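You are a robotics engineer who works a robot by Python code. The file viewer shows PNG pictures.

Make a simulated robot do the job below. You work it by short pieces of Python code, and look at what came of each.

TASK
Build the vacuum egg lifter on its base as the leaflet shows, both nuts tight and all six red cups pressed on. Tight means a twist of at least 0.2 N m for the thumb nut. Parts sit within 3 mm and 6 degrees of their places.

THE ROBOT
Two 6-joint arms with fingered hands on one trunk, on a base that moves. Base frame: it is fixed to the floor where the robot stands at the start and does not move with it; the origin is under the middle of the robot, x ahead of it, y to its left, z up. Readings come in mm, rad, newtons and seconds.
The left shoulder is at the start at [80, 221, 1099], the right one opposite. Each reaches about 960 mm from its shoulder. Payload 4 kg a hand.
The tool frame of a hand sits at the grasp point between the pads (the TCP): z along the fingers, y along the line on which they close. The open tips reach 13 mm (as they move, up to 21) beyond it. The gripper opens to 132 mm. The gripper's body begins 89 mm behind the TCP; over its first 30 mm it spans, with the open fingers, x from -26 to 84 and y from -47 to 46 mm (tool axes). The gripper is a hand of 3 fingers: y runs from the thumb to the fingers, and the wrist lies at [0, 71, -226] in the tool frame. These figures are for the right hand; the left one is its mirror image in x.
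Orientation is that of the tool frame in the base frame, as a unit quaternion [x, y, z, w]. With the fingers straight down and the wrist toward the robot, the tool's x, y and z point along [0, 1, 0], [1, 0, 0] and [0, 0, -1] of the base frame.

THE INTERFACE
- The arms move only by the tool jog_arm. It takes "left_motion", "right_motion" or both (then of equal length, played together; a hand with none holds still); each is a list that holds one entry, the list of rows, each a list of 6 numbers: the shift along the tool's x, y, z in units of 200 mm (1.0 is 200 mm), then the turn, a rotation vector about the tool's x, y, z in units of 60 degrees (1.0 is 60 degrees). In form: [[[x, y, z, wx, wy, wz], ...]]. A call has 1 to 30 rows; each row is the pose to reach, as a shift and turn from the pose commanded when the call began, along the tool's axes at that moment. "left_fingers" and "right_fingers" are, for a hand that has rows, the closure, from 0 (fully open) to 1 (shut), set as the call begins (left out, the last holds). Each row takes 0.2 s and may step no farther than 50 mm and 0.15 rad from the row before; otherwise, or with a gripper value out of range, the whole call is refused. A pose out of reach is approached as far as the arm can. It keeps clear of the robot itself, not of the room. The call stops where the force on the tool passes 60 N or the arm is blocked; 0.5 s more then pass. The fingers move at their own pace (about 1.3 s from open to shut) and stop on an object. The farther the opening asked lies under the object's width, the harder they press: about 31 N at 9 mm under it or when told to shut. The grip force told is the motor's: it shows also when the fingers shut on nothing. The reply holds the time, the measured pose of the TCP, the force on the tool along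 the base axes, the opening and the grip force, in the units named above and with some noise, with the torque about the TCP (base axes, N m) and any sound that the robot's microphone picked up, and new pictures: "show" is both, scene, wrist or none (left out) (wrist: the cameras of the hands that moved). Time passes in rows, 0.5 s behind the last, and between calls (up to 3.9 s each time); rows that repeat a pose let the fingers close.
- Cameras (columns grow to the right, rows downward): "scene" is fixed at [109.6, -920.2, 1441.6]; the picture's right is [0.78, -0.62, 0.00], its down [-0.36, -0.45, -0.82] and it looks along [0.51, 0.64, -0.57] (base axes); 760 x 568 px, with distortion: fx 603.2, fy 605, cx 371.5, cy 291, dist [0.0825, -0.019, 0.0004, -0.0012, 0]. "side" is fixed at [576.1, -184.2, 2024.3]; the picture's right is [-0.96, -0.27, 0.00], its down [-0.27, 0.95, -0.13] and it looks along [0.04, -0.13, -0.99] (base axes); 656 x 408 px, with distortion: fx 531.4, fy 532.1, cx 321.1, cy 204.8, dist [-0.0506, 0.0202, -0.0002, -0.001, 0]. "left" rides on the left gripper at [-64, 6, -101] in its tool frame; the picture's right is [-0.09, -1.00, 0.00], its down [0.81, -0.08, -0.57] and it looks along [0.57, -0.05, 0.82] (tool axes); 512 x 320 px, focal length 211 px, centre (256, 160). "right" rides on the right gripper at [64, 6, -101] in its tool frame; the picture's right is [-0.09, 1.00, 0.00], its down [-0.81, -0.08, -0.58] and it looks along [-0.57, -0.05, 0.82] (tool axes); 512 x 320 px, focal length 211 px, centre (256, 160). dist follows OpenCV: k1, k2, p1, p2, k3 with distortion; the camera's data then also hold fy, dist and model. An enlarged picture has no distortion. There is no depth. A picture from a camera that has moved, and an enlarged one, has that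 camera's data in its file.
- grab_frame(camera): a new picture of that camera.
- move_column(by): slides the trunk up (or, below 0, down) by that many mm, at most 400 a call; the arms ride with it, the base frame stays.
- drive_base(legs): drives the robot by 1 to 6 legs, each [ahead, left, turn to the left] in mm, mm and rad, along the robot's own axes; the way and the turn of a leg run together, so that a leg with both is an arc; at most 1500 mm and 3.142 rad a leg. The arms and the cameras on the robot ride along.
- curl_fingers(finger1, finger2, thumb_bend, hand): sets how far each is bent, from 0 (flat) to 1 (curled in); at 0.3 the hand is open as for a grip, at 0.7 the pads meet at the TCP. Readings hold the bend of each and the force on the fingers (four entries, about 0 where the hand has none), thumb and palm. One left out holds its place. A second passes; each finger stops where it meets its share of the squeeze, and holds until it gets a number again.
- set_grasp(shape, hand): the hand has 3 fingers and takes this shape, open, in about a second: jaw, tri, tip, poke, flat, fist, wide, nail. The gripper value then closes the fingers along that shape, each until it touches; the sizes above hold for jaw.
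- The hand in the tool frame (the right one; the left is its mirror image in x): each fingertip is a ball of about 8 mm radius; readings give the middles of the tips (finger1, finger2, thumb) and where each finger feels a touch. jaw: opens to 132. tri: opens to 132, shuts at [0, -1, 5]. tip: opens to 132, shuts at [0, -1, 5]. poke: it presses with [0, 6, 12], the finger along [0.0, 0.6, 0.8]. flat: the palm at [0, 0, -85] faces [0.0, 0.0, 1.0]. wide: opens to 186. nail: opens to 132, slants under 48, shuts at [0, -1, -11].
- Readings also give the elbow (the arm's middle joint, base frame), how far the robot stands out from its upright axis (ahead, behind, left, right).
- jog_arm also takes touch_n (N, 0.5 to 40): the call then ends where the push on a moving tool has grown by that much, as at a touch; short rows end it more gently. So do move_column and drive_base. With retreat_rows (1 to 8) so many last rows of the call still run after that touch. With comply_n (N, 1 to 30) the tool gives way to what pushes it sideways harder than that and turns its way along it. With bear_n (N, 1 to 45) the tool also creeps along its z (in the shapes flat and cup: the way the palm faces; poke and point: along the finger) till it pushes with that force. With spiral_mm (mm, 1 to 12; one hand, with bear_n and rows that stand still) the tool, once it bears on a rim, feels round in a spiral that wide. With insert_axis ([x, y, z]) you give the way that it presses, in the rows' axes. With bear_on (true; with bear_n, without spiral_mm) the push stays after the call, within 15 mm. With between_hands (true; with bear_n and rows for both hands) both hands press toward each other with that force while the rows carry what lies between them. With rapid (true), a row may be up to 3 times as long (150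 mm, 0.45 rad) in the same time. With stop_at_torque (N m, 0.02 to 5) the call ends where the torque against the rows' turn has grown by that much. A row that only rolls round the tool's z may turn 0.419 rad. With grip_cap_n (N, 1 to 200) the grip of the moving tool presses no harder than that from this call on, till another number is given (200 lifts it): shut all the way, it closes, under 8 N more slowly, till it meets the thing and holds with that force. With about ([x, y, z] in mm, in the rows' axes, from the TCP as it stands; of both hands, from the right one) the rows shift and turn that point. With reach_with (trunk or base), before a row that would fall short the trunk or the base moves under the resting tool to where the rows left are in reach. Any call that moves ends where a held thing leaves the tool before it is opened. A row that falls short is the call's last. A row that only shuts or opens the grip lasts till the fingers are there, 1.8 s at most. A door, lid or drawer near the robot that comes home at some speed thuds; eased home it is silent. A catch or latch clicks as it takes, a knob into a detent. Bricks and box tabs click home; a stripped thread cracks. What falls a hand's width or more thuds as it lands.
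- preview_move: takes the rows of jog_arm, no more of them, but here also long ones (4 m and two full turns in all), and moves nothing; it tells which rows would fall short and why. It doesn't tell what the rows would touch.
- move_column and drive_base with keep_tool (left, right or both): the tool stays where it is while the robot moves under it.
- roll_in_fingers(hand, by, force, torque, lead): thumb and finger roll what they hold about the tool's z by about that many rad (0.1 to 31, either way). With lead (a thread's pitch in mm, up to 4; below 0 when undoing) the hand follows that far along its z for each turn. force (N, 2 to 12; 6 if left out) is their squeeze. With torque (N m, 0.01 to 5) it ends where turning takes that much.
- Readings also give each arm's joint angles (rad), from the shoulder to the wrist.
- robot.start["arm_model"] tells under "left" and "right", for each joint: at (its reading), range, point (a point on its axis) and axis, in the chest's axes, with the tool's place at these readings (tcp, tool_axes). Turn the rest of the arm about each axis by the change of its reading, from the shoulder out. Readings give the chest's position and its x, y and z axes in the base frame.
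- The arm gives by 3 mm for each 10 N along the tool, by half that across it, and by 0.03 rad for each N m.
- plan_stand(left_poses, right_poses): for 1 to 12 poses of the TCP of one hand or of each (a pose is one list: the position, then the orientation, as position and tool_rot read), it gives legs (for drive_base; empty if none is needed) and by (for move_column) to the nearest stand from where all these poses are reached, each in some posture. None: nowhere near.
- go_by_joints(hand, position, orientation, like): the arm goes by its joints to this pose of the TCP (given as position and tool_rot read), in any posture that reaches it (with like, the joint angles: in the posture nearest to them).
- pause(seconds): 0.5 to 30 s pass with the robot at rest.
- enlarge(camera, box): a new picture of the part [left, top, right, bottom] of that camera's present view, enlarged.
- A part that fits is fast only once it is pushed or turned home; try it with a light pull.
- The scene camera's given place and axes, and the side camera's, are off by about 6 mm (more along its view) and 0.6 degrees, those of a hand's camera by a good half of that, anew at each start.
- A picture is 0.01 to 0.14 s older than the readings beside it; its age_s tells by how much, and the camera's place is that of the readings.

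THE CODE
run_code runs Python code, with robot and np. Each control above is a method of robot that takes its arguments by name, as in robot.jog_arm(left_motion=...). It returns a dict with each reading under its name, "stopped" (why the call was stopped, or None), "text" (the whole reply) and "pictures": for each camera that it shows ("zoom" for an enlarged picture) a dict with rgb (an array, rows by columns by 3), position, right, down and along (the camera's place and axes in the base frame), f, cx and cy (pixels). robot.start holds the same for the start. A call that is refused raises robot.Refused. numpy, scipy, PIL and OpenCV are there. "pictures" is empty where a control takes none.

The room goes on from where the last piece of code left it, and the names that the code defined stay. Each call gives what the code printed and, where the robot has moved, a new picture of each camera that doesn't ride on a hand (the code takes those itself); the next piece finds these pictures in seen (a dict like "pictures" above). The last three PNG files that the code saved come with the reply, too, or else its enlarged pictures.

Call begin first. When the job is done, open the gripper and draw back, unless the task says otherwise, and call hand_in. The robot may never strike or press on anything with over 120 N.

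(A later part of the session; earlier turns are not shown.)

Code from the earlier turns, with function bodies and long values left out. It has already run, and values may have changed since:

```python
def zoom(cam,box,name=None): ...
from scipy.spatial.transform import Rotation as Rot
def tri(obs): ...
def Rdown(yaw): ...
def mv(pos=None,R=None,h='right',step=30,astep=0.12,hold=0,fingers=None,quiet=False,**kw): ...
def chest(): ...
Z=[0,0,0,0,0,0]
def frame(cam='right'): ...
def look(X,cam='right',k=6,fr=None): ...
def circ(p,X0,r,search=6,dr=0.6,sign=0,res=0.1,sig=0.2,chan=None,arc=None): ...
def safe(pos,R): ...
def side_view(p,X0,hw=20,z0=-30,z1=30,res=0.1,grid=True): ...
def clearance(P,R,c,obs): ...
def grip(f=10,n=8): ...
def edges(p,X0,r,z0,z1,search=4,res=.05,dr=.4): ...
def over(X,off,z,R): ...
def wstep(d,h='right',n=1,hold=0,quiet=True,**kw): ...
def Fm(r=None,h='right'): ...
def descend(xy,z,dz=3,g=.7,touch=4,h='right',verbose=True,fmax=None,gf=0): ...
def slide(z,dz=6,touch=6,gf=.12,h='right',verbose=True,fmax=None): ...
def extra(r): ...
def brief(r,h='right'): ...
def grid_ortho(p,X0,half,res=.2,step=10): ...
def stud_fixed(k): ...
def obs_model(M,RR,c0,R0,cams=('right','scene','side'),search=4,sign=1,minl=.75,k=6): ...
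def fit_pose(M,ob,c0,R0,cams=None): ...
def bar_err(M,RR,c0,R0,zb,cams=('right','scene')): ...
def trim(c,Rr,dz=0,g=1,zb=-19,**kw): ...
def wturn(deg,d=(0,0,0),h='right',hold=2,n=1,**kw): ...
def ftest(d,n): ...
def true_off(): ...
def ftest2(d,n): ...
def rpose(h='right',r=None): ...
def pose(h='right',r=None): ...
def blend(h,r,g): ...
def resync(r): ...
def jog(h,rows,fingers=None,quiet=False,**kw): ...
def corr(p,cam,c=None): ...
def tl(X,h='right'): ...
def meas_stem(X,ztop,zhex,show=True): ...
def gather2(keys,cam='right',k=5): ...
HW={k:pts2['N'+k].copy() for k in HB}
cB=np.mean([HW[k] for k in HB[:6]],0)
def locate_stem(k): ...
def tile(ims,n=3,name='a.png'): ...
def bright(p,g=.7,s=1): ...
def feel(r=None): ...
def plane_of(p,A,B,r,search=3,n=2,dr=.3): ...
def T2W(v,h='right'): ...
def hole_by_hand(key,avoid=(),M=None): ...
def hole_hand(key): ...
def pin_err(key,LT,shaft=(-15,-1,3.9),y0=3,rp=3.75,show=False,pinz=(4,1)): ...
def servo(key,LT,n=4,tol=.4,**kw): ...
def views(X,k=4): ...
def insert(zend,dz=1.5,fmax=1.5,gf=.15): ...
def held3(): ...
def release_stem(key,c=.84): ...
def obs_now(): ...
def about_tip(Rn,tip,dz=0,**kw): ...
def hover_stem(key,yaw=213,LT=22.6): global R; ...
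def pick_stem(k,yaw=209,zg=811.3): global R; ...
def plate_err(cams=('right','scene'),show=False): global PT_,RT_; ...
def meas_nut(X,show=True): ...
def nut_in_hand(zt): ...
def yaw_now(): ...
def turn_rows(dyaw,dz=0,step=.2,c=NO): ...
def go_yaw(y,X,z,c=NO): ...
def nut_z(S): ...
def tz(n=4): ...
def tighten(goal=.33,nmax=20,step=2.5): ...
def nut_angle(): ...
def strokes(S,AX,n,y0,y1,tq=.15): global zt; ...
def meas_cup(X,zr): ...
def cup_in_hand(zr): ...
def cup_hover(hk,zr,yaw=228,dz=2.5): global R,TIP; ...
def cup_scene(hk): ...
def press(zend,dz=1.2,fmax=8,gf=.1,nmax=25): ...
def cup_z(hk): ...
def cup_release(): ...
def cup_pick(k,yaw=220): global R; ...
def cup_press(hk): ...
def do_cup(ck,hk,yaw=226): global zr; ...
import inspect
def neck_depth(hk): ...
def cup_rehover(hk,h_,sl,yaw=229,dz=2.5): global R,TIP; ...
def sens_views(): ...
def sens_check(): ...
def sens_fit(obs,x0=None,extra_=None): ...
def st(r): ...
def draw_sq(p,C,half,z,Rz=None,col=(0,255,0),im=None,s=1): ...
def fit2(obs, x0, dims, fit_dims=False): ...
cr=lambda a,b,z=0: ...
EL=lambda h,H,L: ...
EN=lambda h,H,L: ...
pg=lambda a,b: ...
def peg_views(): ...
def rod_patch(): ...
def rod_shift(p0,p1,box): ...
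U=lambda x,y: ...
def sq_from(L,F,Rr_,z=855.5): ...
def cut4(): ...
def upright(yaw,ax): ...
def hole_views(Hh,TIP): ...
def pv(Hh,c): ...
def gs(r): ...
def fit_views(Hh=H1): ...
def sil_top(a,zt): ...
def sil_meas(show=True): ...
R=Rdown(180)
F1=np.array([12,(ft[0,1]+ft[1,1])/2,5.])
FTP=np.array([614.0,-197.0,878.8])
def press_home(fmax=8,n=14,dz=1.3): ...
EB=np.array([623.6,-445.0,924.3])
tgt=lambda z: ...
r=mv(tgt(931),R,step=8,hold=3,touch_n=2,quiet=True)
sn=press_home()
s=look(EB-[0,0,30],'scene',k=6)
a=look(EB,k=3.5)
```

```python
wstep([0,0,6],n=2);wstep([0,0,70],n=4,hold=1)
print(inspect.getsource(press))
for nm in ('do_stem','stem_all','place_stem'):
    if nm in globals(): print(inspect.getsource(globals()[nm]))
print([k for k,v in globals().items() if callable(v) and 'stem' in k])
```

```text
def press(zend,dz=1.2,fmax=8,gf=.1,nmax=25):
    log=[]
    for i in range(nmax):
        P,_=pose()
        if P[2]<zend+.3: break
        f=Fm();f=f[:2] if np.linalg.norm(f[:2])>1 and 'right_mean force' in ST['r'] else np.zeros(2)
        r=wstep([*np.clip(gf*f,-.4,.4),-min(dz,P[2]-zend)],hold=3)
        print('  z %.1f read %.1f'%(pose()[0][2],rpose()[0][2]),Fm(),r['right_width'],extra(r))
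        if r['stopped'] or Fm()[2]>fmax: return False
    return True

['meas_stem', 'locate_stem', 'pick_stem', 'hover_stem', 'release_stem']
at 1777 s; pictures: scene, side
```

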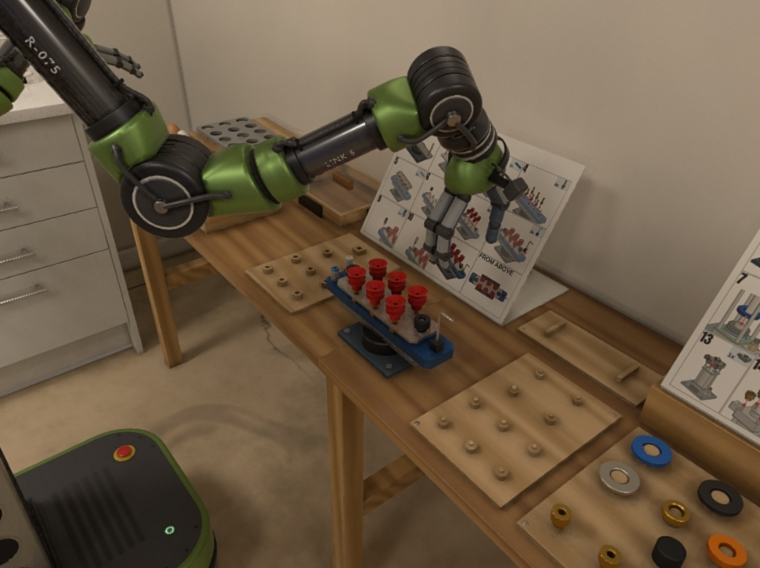

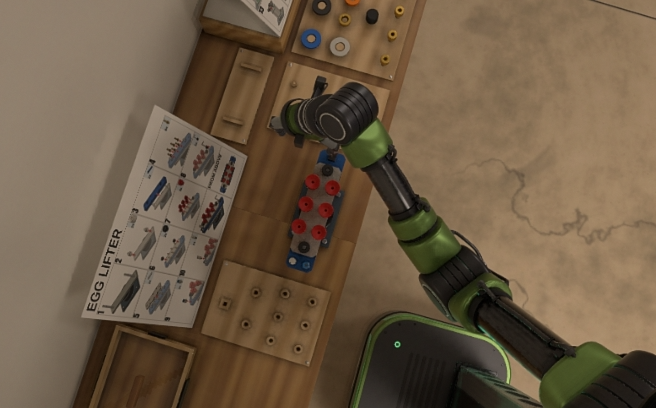

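```python
hk='blue a3';R=Rdown(229);Hc=np.r_[HW[hk][:2],912.]
P,_=pose();mv([640,-380,1010],R,fingers=.70,quiet=True);mv(over(Hc,(0,1.3),940,R),R,step=15,hold=3,quiet=True)
a=look(Hc-[0,0,4],k=4);c=circ(a,Hc-[0,0,5.7],2.9,4,dr=.3,sign=1);print(c['X'],c['inl'])
r=mv(over(c['X'],(0,1.3),909.5,R),R,step=6,hold=2,touch_n=2.5,quiet=True);print(r['stopped'],pose()[0],Fm())
HX=np.r_[HW[hk][:2],861.];s0=look(HX,'scene',k=16)
tile([bright(a),bright(look(T2W([0,1,3]),k=3.5)),side_view(s0,HX,14,-14,20,res=.07)],3)
```

```text
[ 602.6  -369.81  906.3 ] 1.0
None [ 603.58 -368.86  909.46] [-0.13  0.14 -0.01]
at 1783 s; pictures: scene, side, a.png
```

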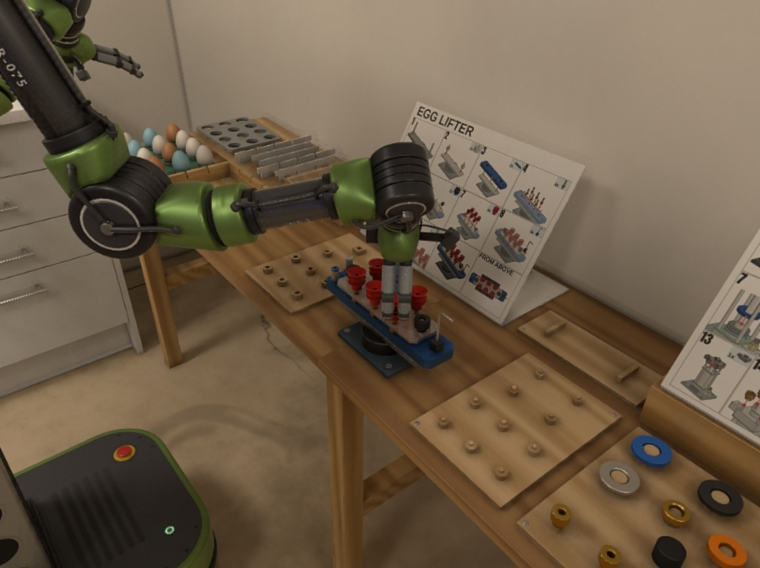

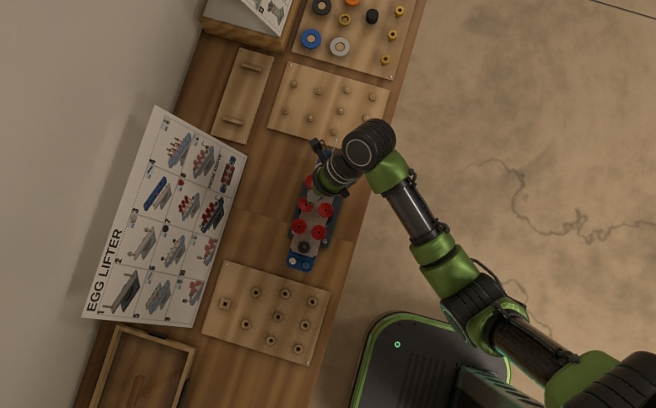

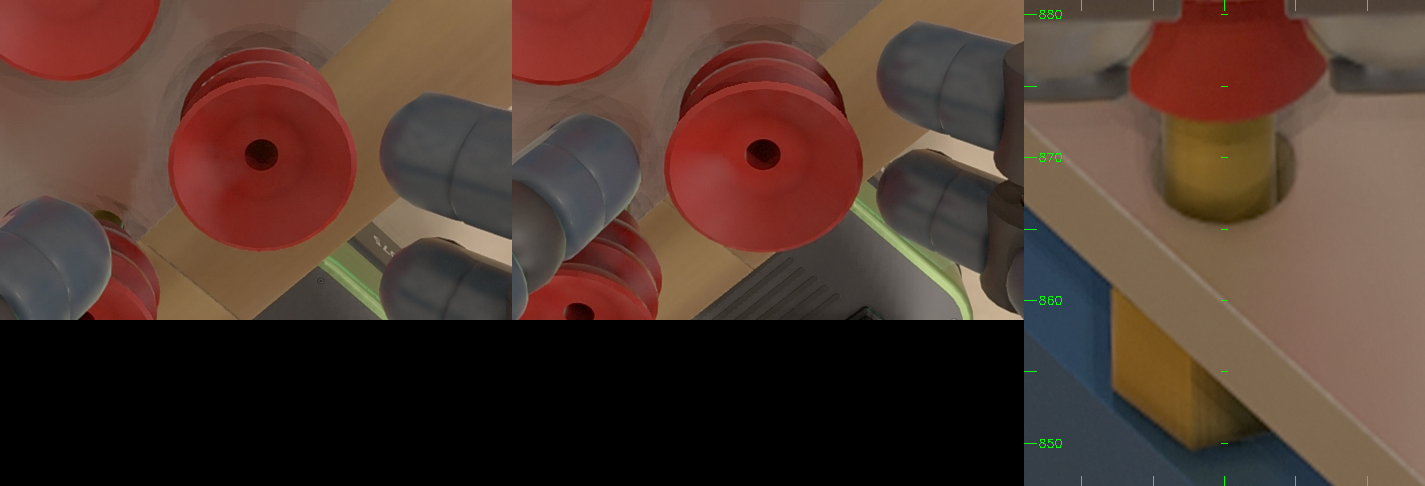

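```python
jog('right',[Z]*7,fingers=1,grip_cap_n=7,quiet=True);feel()
def hv(): return side_view(look(HX,'scene',k=16),HX,14,-14,20,res=.07)
v=[hv()];P,Rr=pose();Cc=T2W([0,1.3,0])
def spin(deg):
    Rn=Rot.from_euler('z',deg,degrees=True).as_matrix()@Rr
    r=mv(Cc-Rn@[0,1.3,0],Rn,astep=.03,hold=4,quiet=True);print(deg,'torque',r['right_torque'],Fm(),r['right_finger forces'],extra(r));v.append(hv());return r
for dg in(-3,-6):
    r=spin(dg)
    if abs(r['right_torque'][2])>.06: break
spin(0);tile(v,4)
```

```text
tips [[11.7, 20.1, 5.2], [-12.2, 19.4, 6.3], [-0.2, -19.6, 4.0]] f [2.1, 3.3, 0.0, 0.0, 6.1, 0.0] touch [[7.0, 14.4, 5.0], [-9.0, 13.8, 4.5], [-1.6, -13.1, 4.6]] w 22.6 F [0.41 0.34 0.01]
-3 torque [0.0, 0.01, 0.01] [-0.24  0.64 -0.33] [2.6, 4.0, 0.1, 0.0, 6.8, 0.0] 
-6 torque [0.01, -0.02, 0.02] [0.54 1.31 0.16] [2.6, 3.4, 0.0, 0.1, 7.2, 0.0] 
0 torque [0.0, -0.01, -0.04] [-0.46  1.01  1.2 ] [2.6, 4.6, 0.1, 0.1, 6.9, 0.0]
at 1790 s; pictures: scene, side, a.png
```

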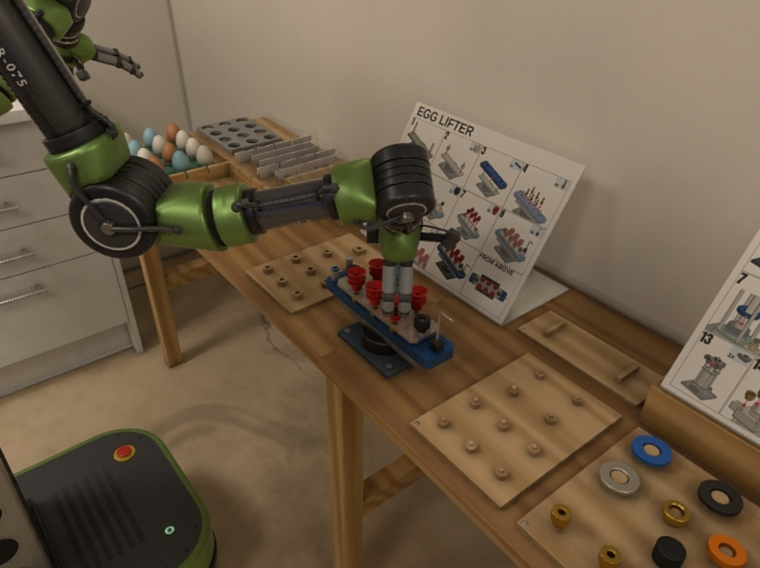

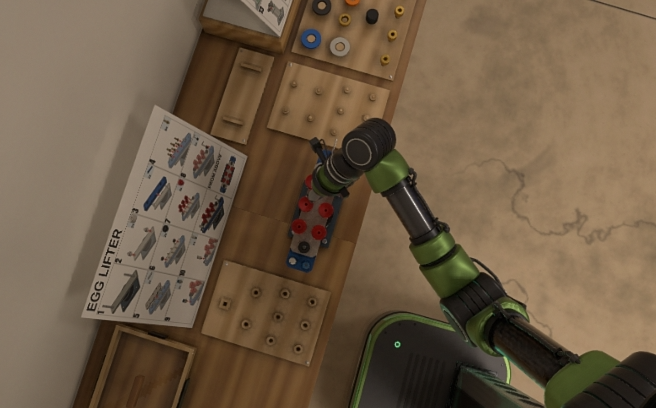

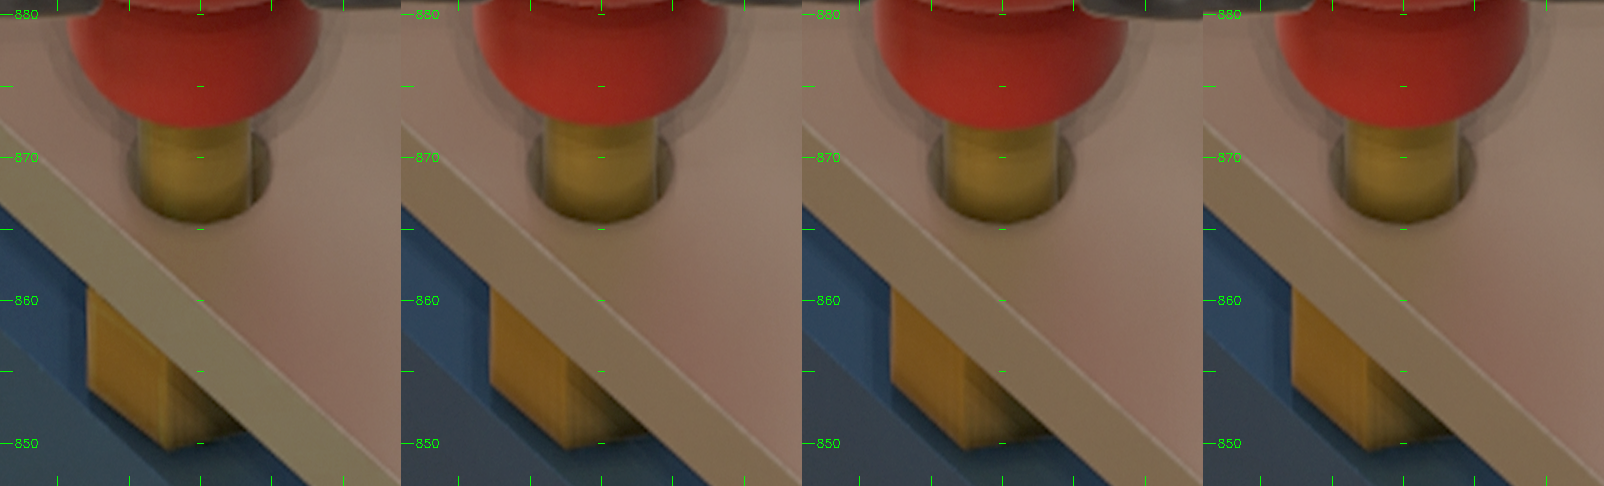

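```python
z0=cup_z(hk)
for i in range(5):
    r=wstep([0,0,1.1],hold=3);print(Fm(),extra(r))
    if Fm()[2]<-1.5: break
print(z0,cup_z(hk))
for i in range(4):
    r=wstep([0,0,-1.1],hold=3)
    if Fm()[2]>-.4: break
print(Fm());cup_release()
R=Rdown(215);mv([600,-330,1010],R,quiet=True,hold=2,fingers=0)
t1=look(np.r_[cB[:2],880],k=1.5) ;t2=frame('right')
mv([470,-560,1080],Rdown(200),quiet=True,hold=2)
C0=np.r_[cB[:2],875]
s=look(C0,'scene',k=3.6);d_=look(C0,'side',k=2.9)
tile([bright(s),bright(d_)],2)
```

```text
[ 0.    0.49 -0.22] 
[ 0.49  1.27 -0.6 ] 
[-0.33  1.05 -2.86] 
(np.float64(905.22), 0.74) (np.float64(905.21), 0.73)
[-0.37  0.58  0.08]
at 1803 s; pictures: scene, side, a.png
```

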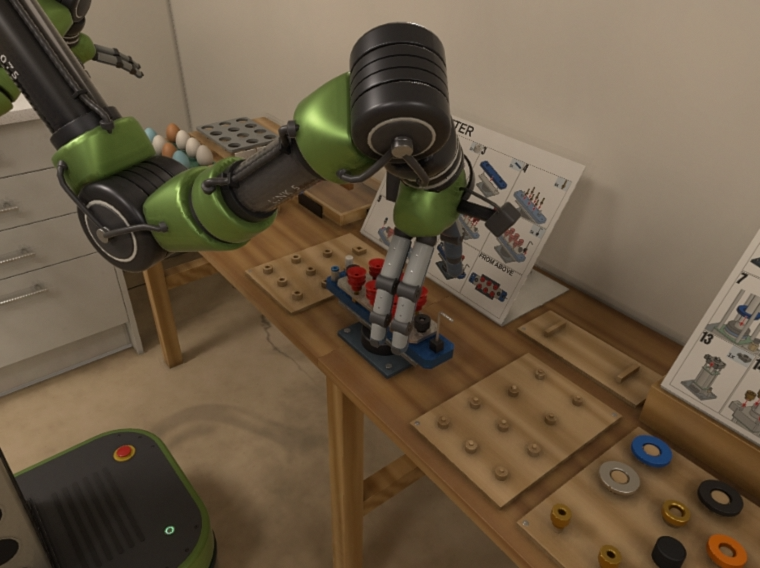

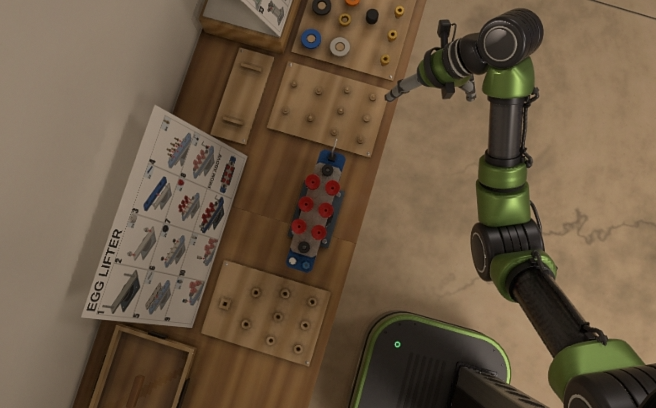

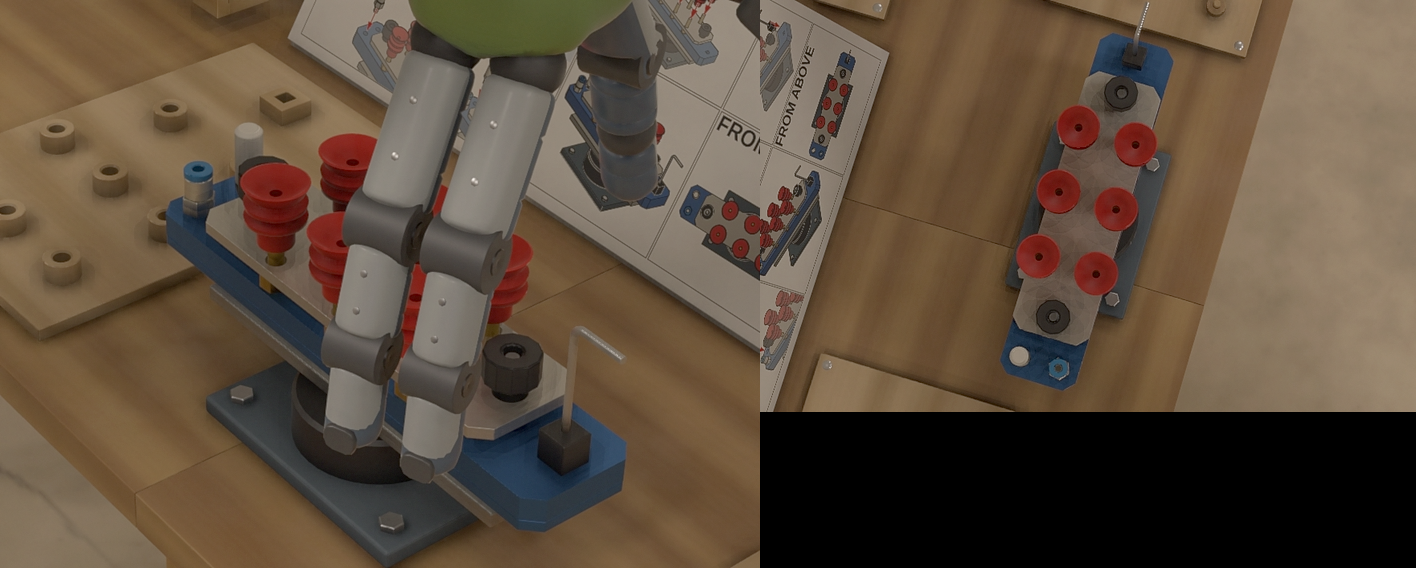

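```python
tg=[500,-260,1130];Rg=Rdown(215)
print(safe(tg,Rg));r=mv(tg,Rg,quiet=True,hold=2);print(r['stopped'],r['right_position'],r['right_width'],r['left_position'])
s=look(C0,'scene',k=3.8)
for kk in['a1','a2','a3','b1','b2','b3']:
    X=np.r_[HW['blue '+kk][:2],906];o1=circ(look(X,'scene'),X,2.9,5,dr=.3,sign=1);o2=circ(look(X,'side'),X,2.9,5,dr=.3,sign=1)
    Y,e=tri([(o1['p'],*o1['uv']),(o2['p'],*o2['uv'])]);print(kk,'cup centre - stem hole',(Y-X)[:2].round(1),'z',round(Y[2],1),e)
p0_=robot.start['pictures'];n1=frame('scene');n2=frame('side')
ims=[bright(s)]
for cam,n in(('scene',n1),('side',n2)):
    if cam in p0_: ims+=[bright(p0_[cam]),bright(n)]
tile(ims[:3],3)
if len(ims)>3:
    from PIL import Image
    Image.fromarray(np.hstack(ims[3:])).save('b.png')
```

```text
right hand would fall short: row 1, 2, 3, 4, 5, 6, 7 (row 1: joint 5 at its end (1 is at the shoulder); short by 42.0 mm and 0.035 rad; the last pose is in reach with the trunk moved by 100.0 mm; with reach_with the robot looks for a place from which the rows are in reach)
False
far off the command [ -27.8 -297.4  -50.8]
None [472.2, -557.4, 1079.2] 131.2 [519.7, 534.7, 1029.5]
a1 cup centre - stem hole [ 0.1 -0.1] z 905.9 [0.11, 0.11]
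a2 cup centre - stem hole [-0.5  0.2] z 906.0 [0.14, 0.14]
a3 cup centre - stem hole [-0.5 -0.3] z 906.1 [0.13, 0.13]
b1 cup centre - stem hole [-0.1 -0.2] z 906.0 [0.14, 0.14]
b2 cup centre - stem hole [-0.8 -0. ] z 904.8 [0.7, 0.7]
b3 cup centre - stem hole [-0.5 -0.5] z 906.2 [0.11, 0.11]
at 1803 s; pictures: scene, side, a.png, b.png
```

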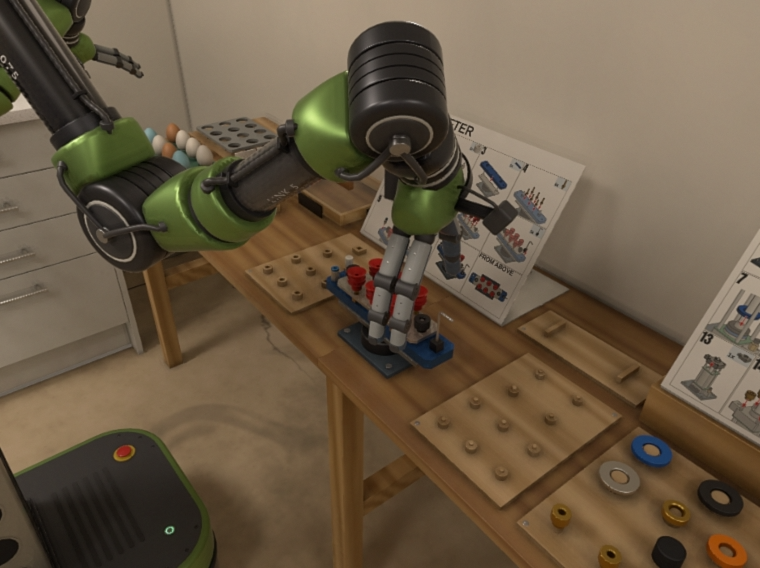

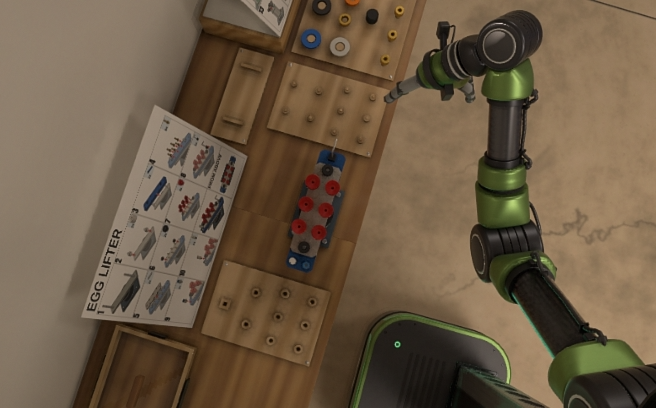

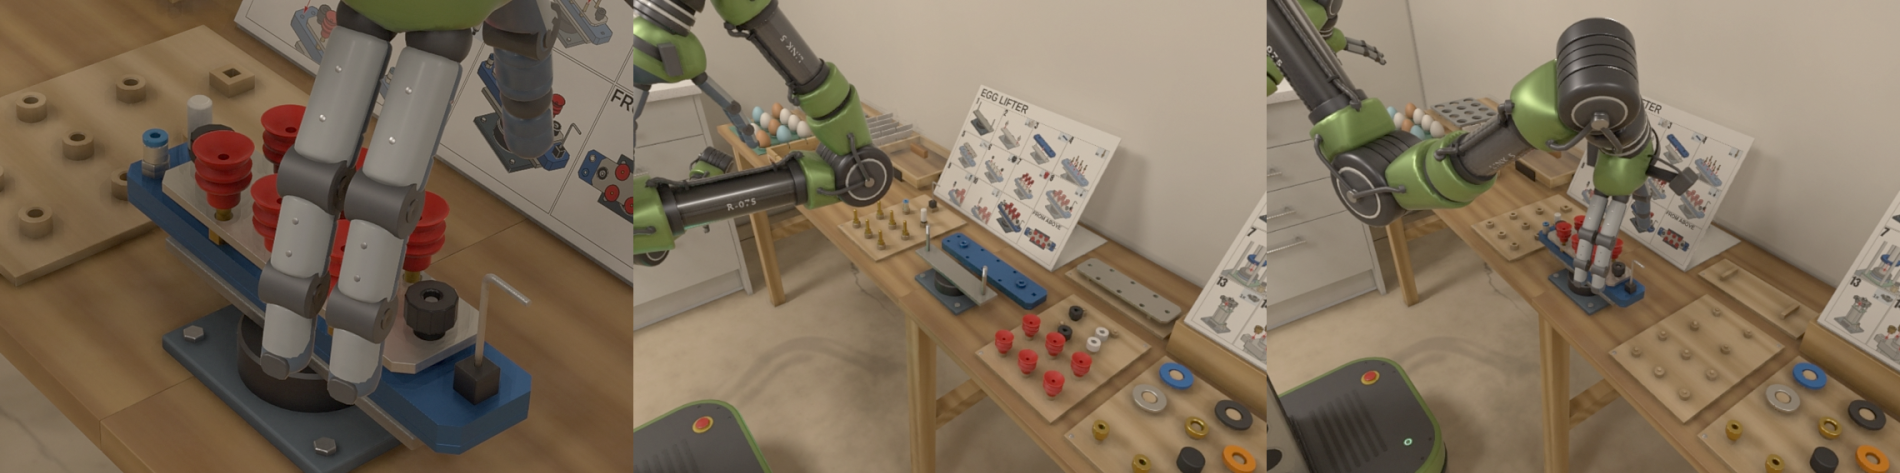

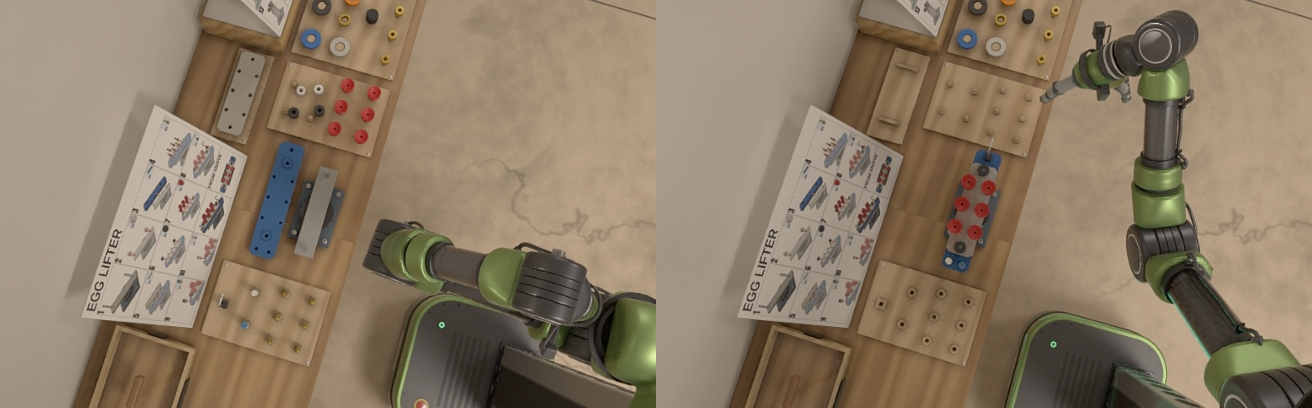

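```python
r=resync(robot.move_column(by=130));print(r['stopped'],r['right_position'],r['left_position'],r['right_width'],r['left_width'])
r=robot.pause(seconds=3);print(extra(r))
for kk in['a1','a2','a3','b1','b2','b3']:
    X=np.r_[HW['blue '+kk][:2],906];o1=circ(look(X,'scene'),X,2.9,5,dr=.3,sign=1);o2=circ(look(X,'side'),X,2.9,5,dr=.3,sign=1)
    Y,e=tri([(o1['p'],*o1['uv']),(o2['p'],*o2['uv'])]);print(kk,'cup centre - stem hole',(Y-X)[:2].round(1),'z',round(Y[2],1),e)
s=look(C0,'scene',k=4.2);l=zoom('scene',[420,232,492,286]);d_=look(C0,'side',k=2.9)
tile([bright(s),bright(l),bright(d_)],3)
```

```text
None [473.8, -557.4, 1210.6] [519.1, 534.0, 1160.3] 131.2 131.9

a1 cup centre - stem hole [ 0.1 -0.1] z 905.9 [0.1, 0.1]
a2 cup centre - stem hole [-0.4  0.1] z 906.0 [0.06, 0.06]
a3 cup centre - stem hole [-0.5 -0.3] z 906.2 [0.14, 0.14]
b1 cup centre - stem hole [-0.1 -0.2] z 906.0 [0.14, 0.14]
b2 cup centre - stem hole [-0.4 -0.2] z 906.0 [0.18, 0.18]
b3 cup centre - stem hole [-0.6 -0.4] z 906.2 [0.16, 0.16]
at 1808 s; pictures: scene, side, a.png
```

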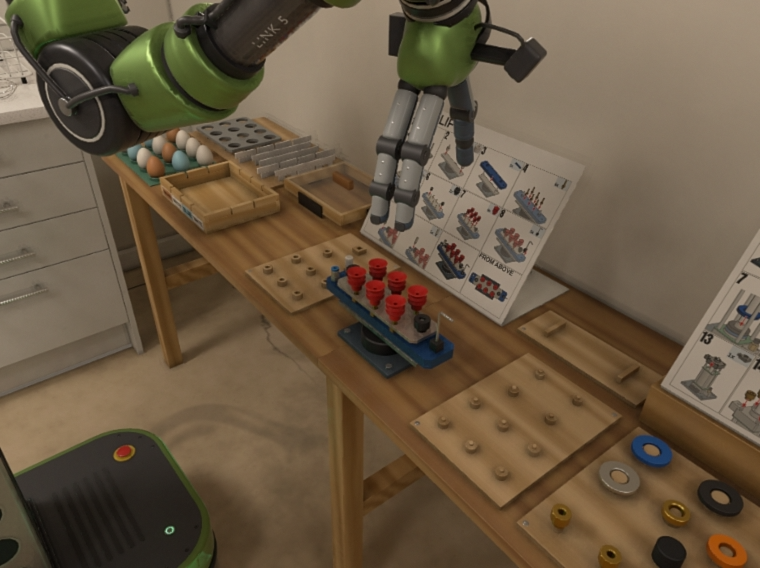

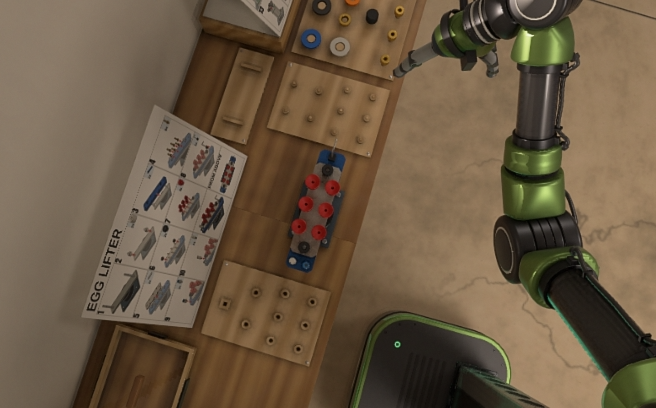

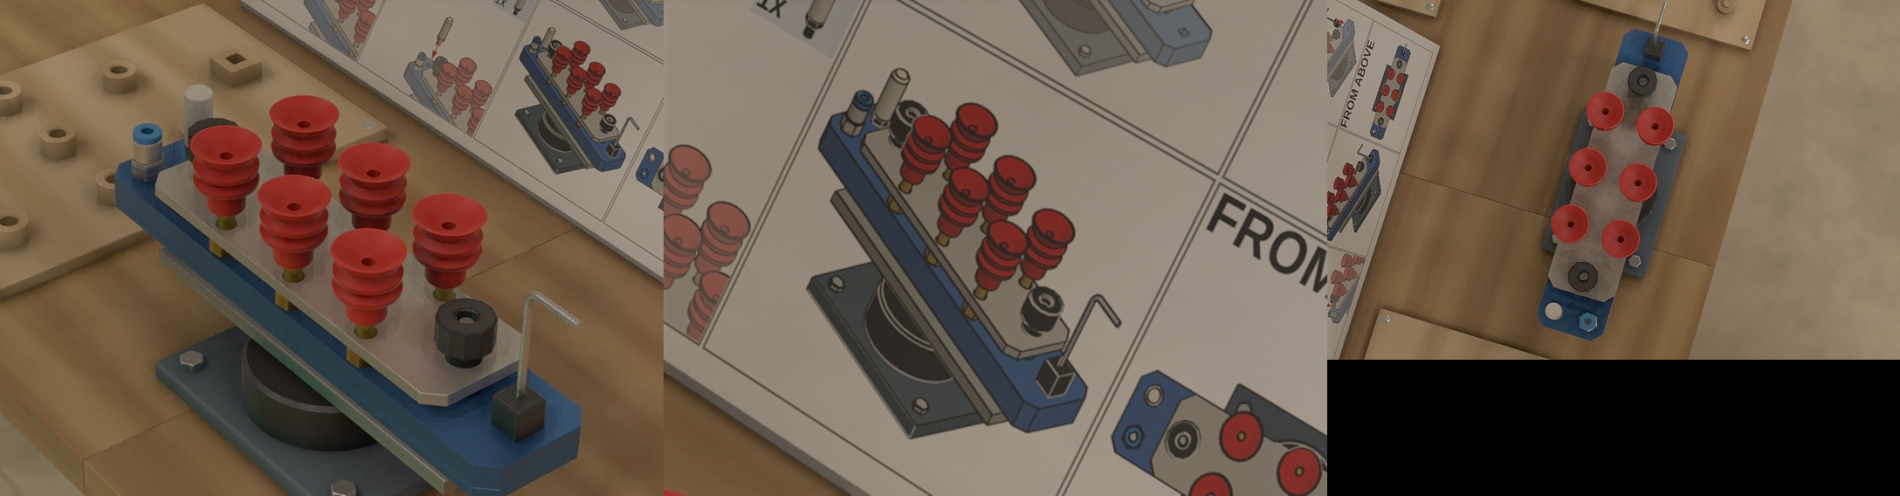

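Request:
hand_in()

```text
Handed in.
```

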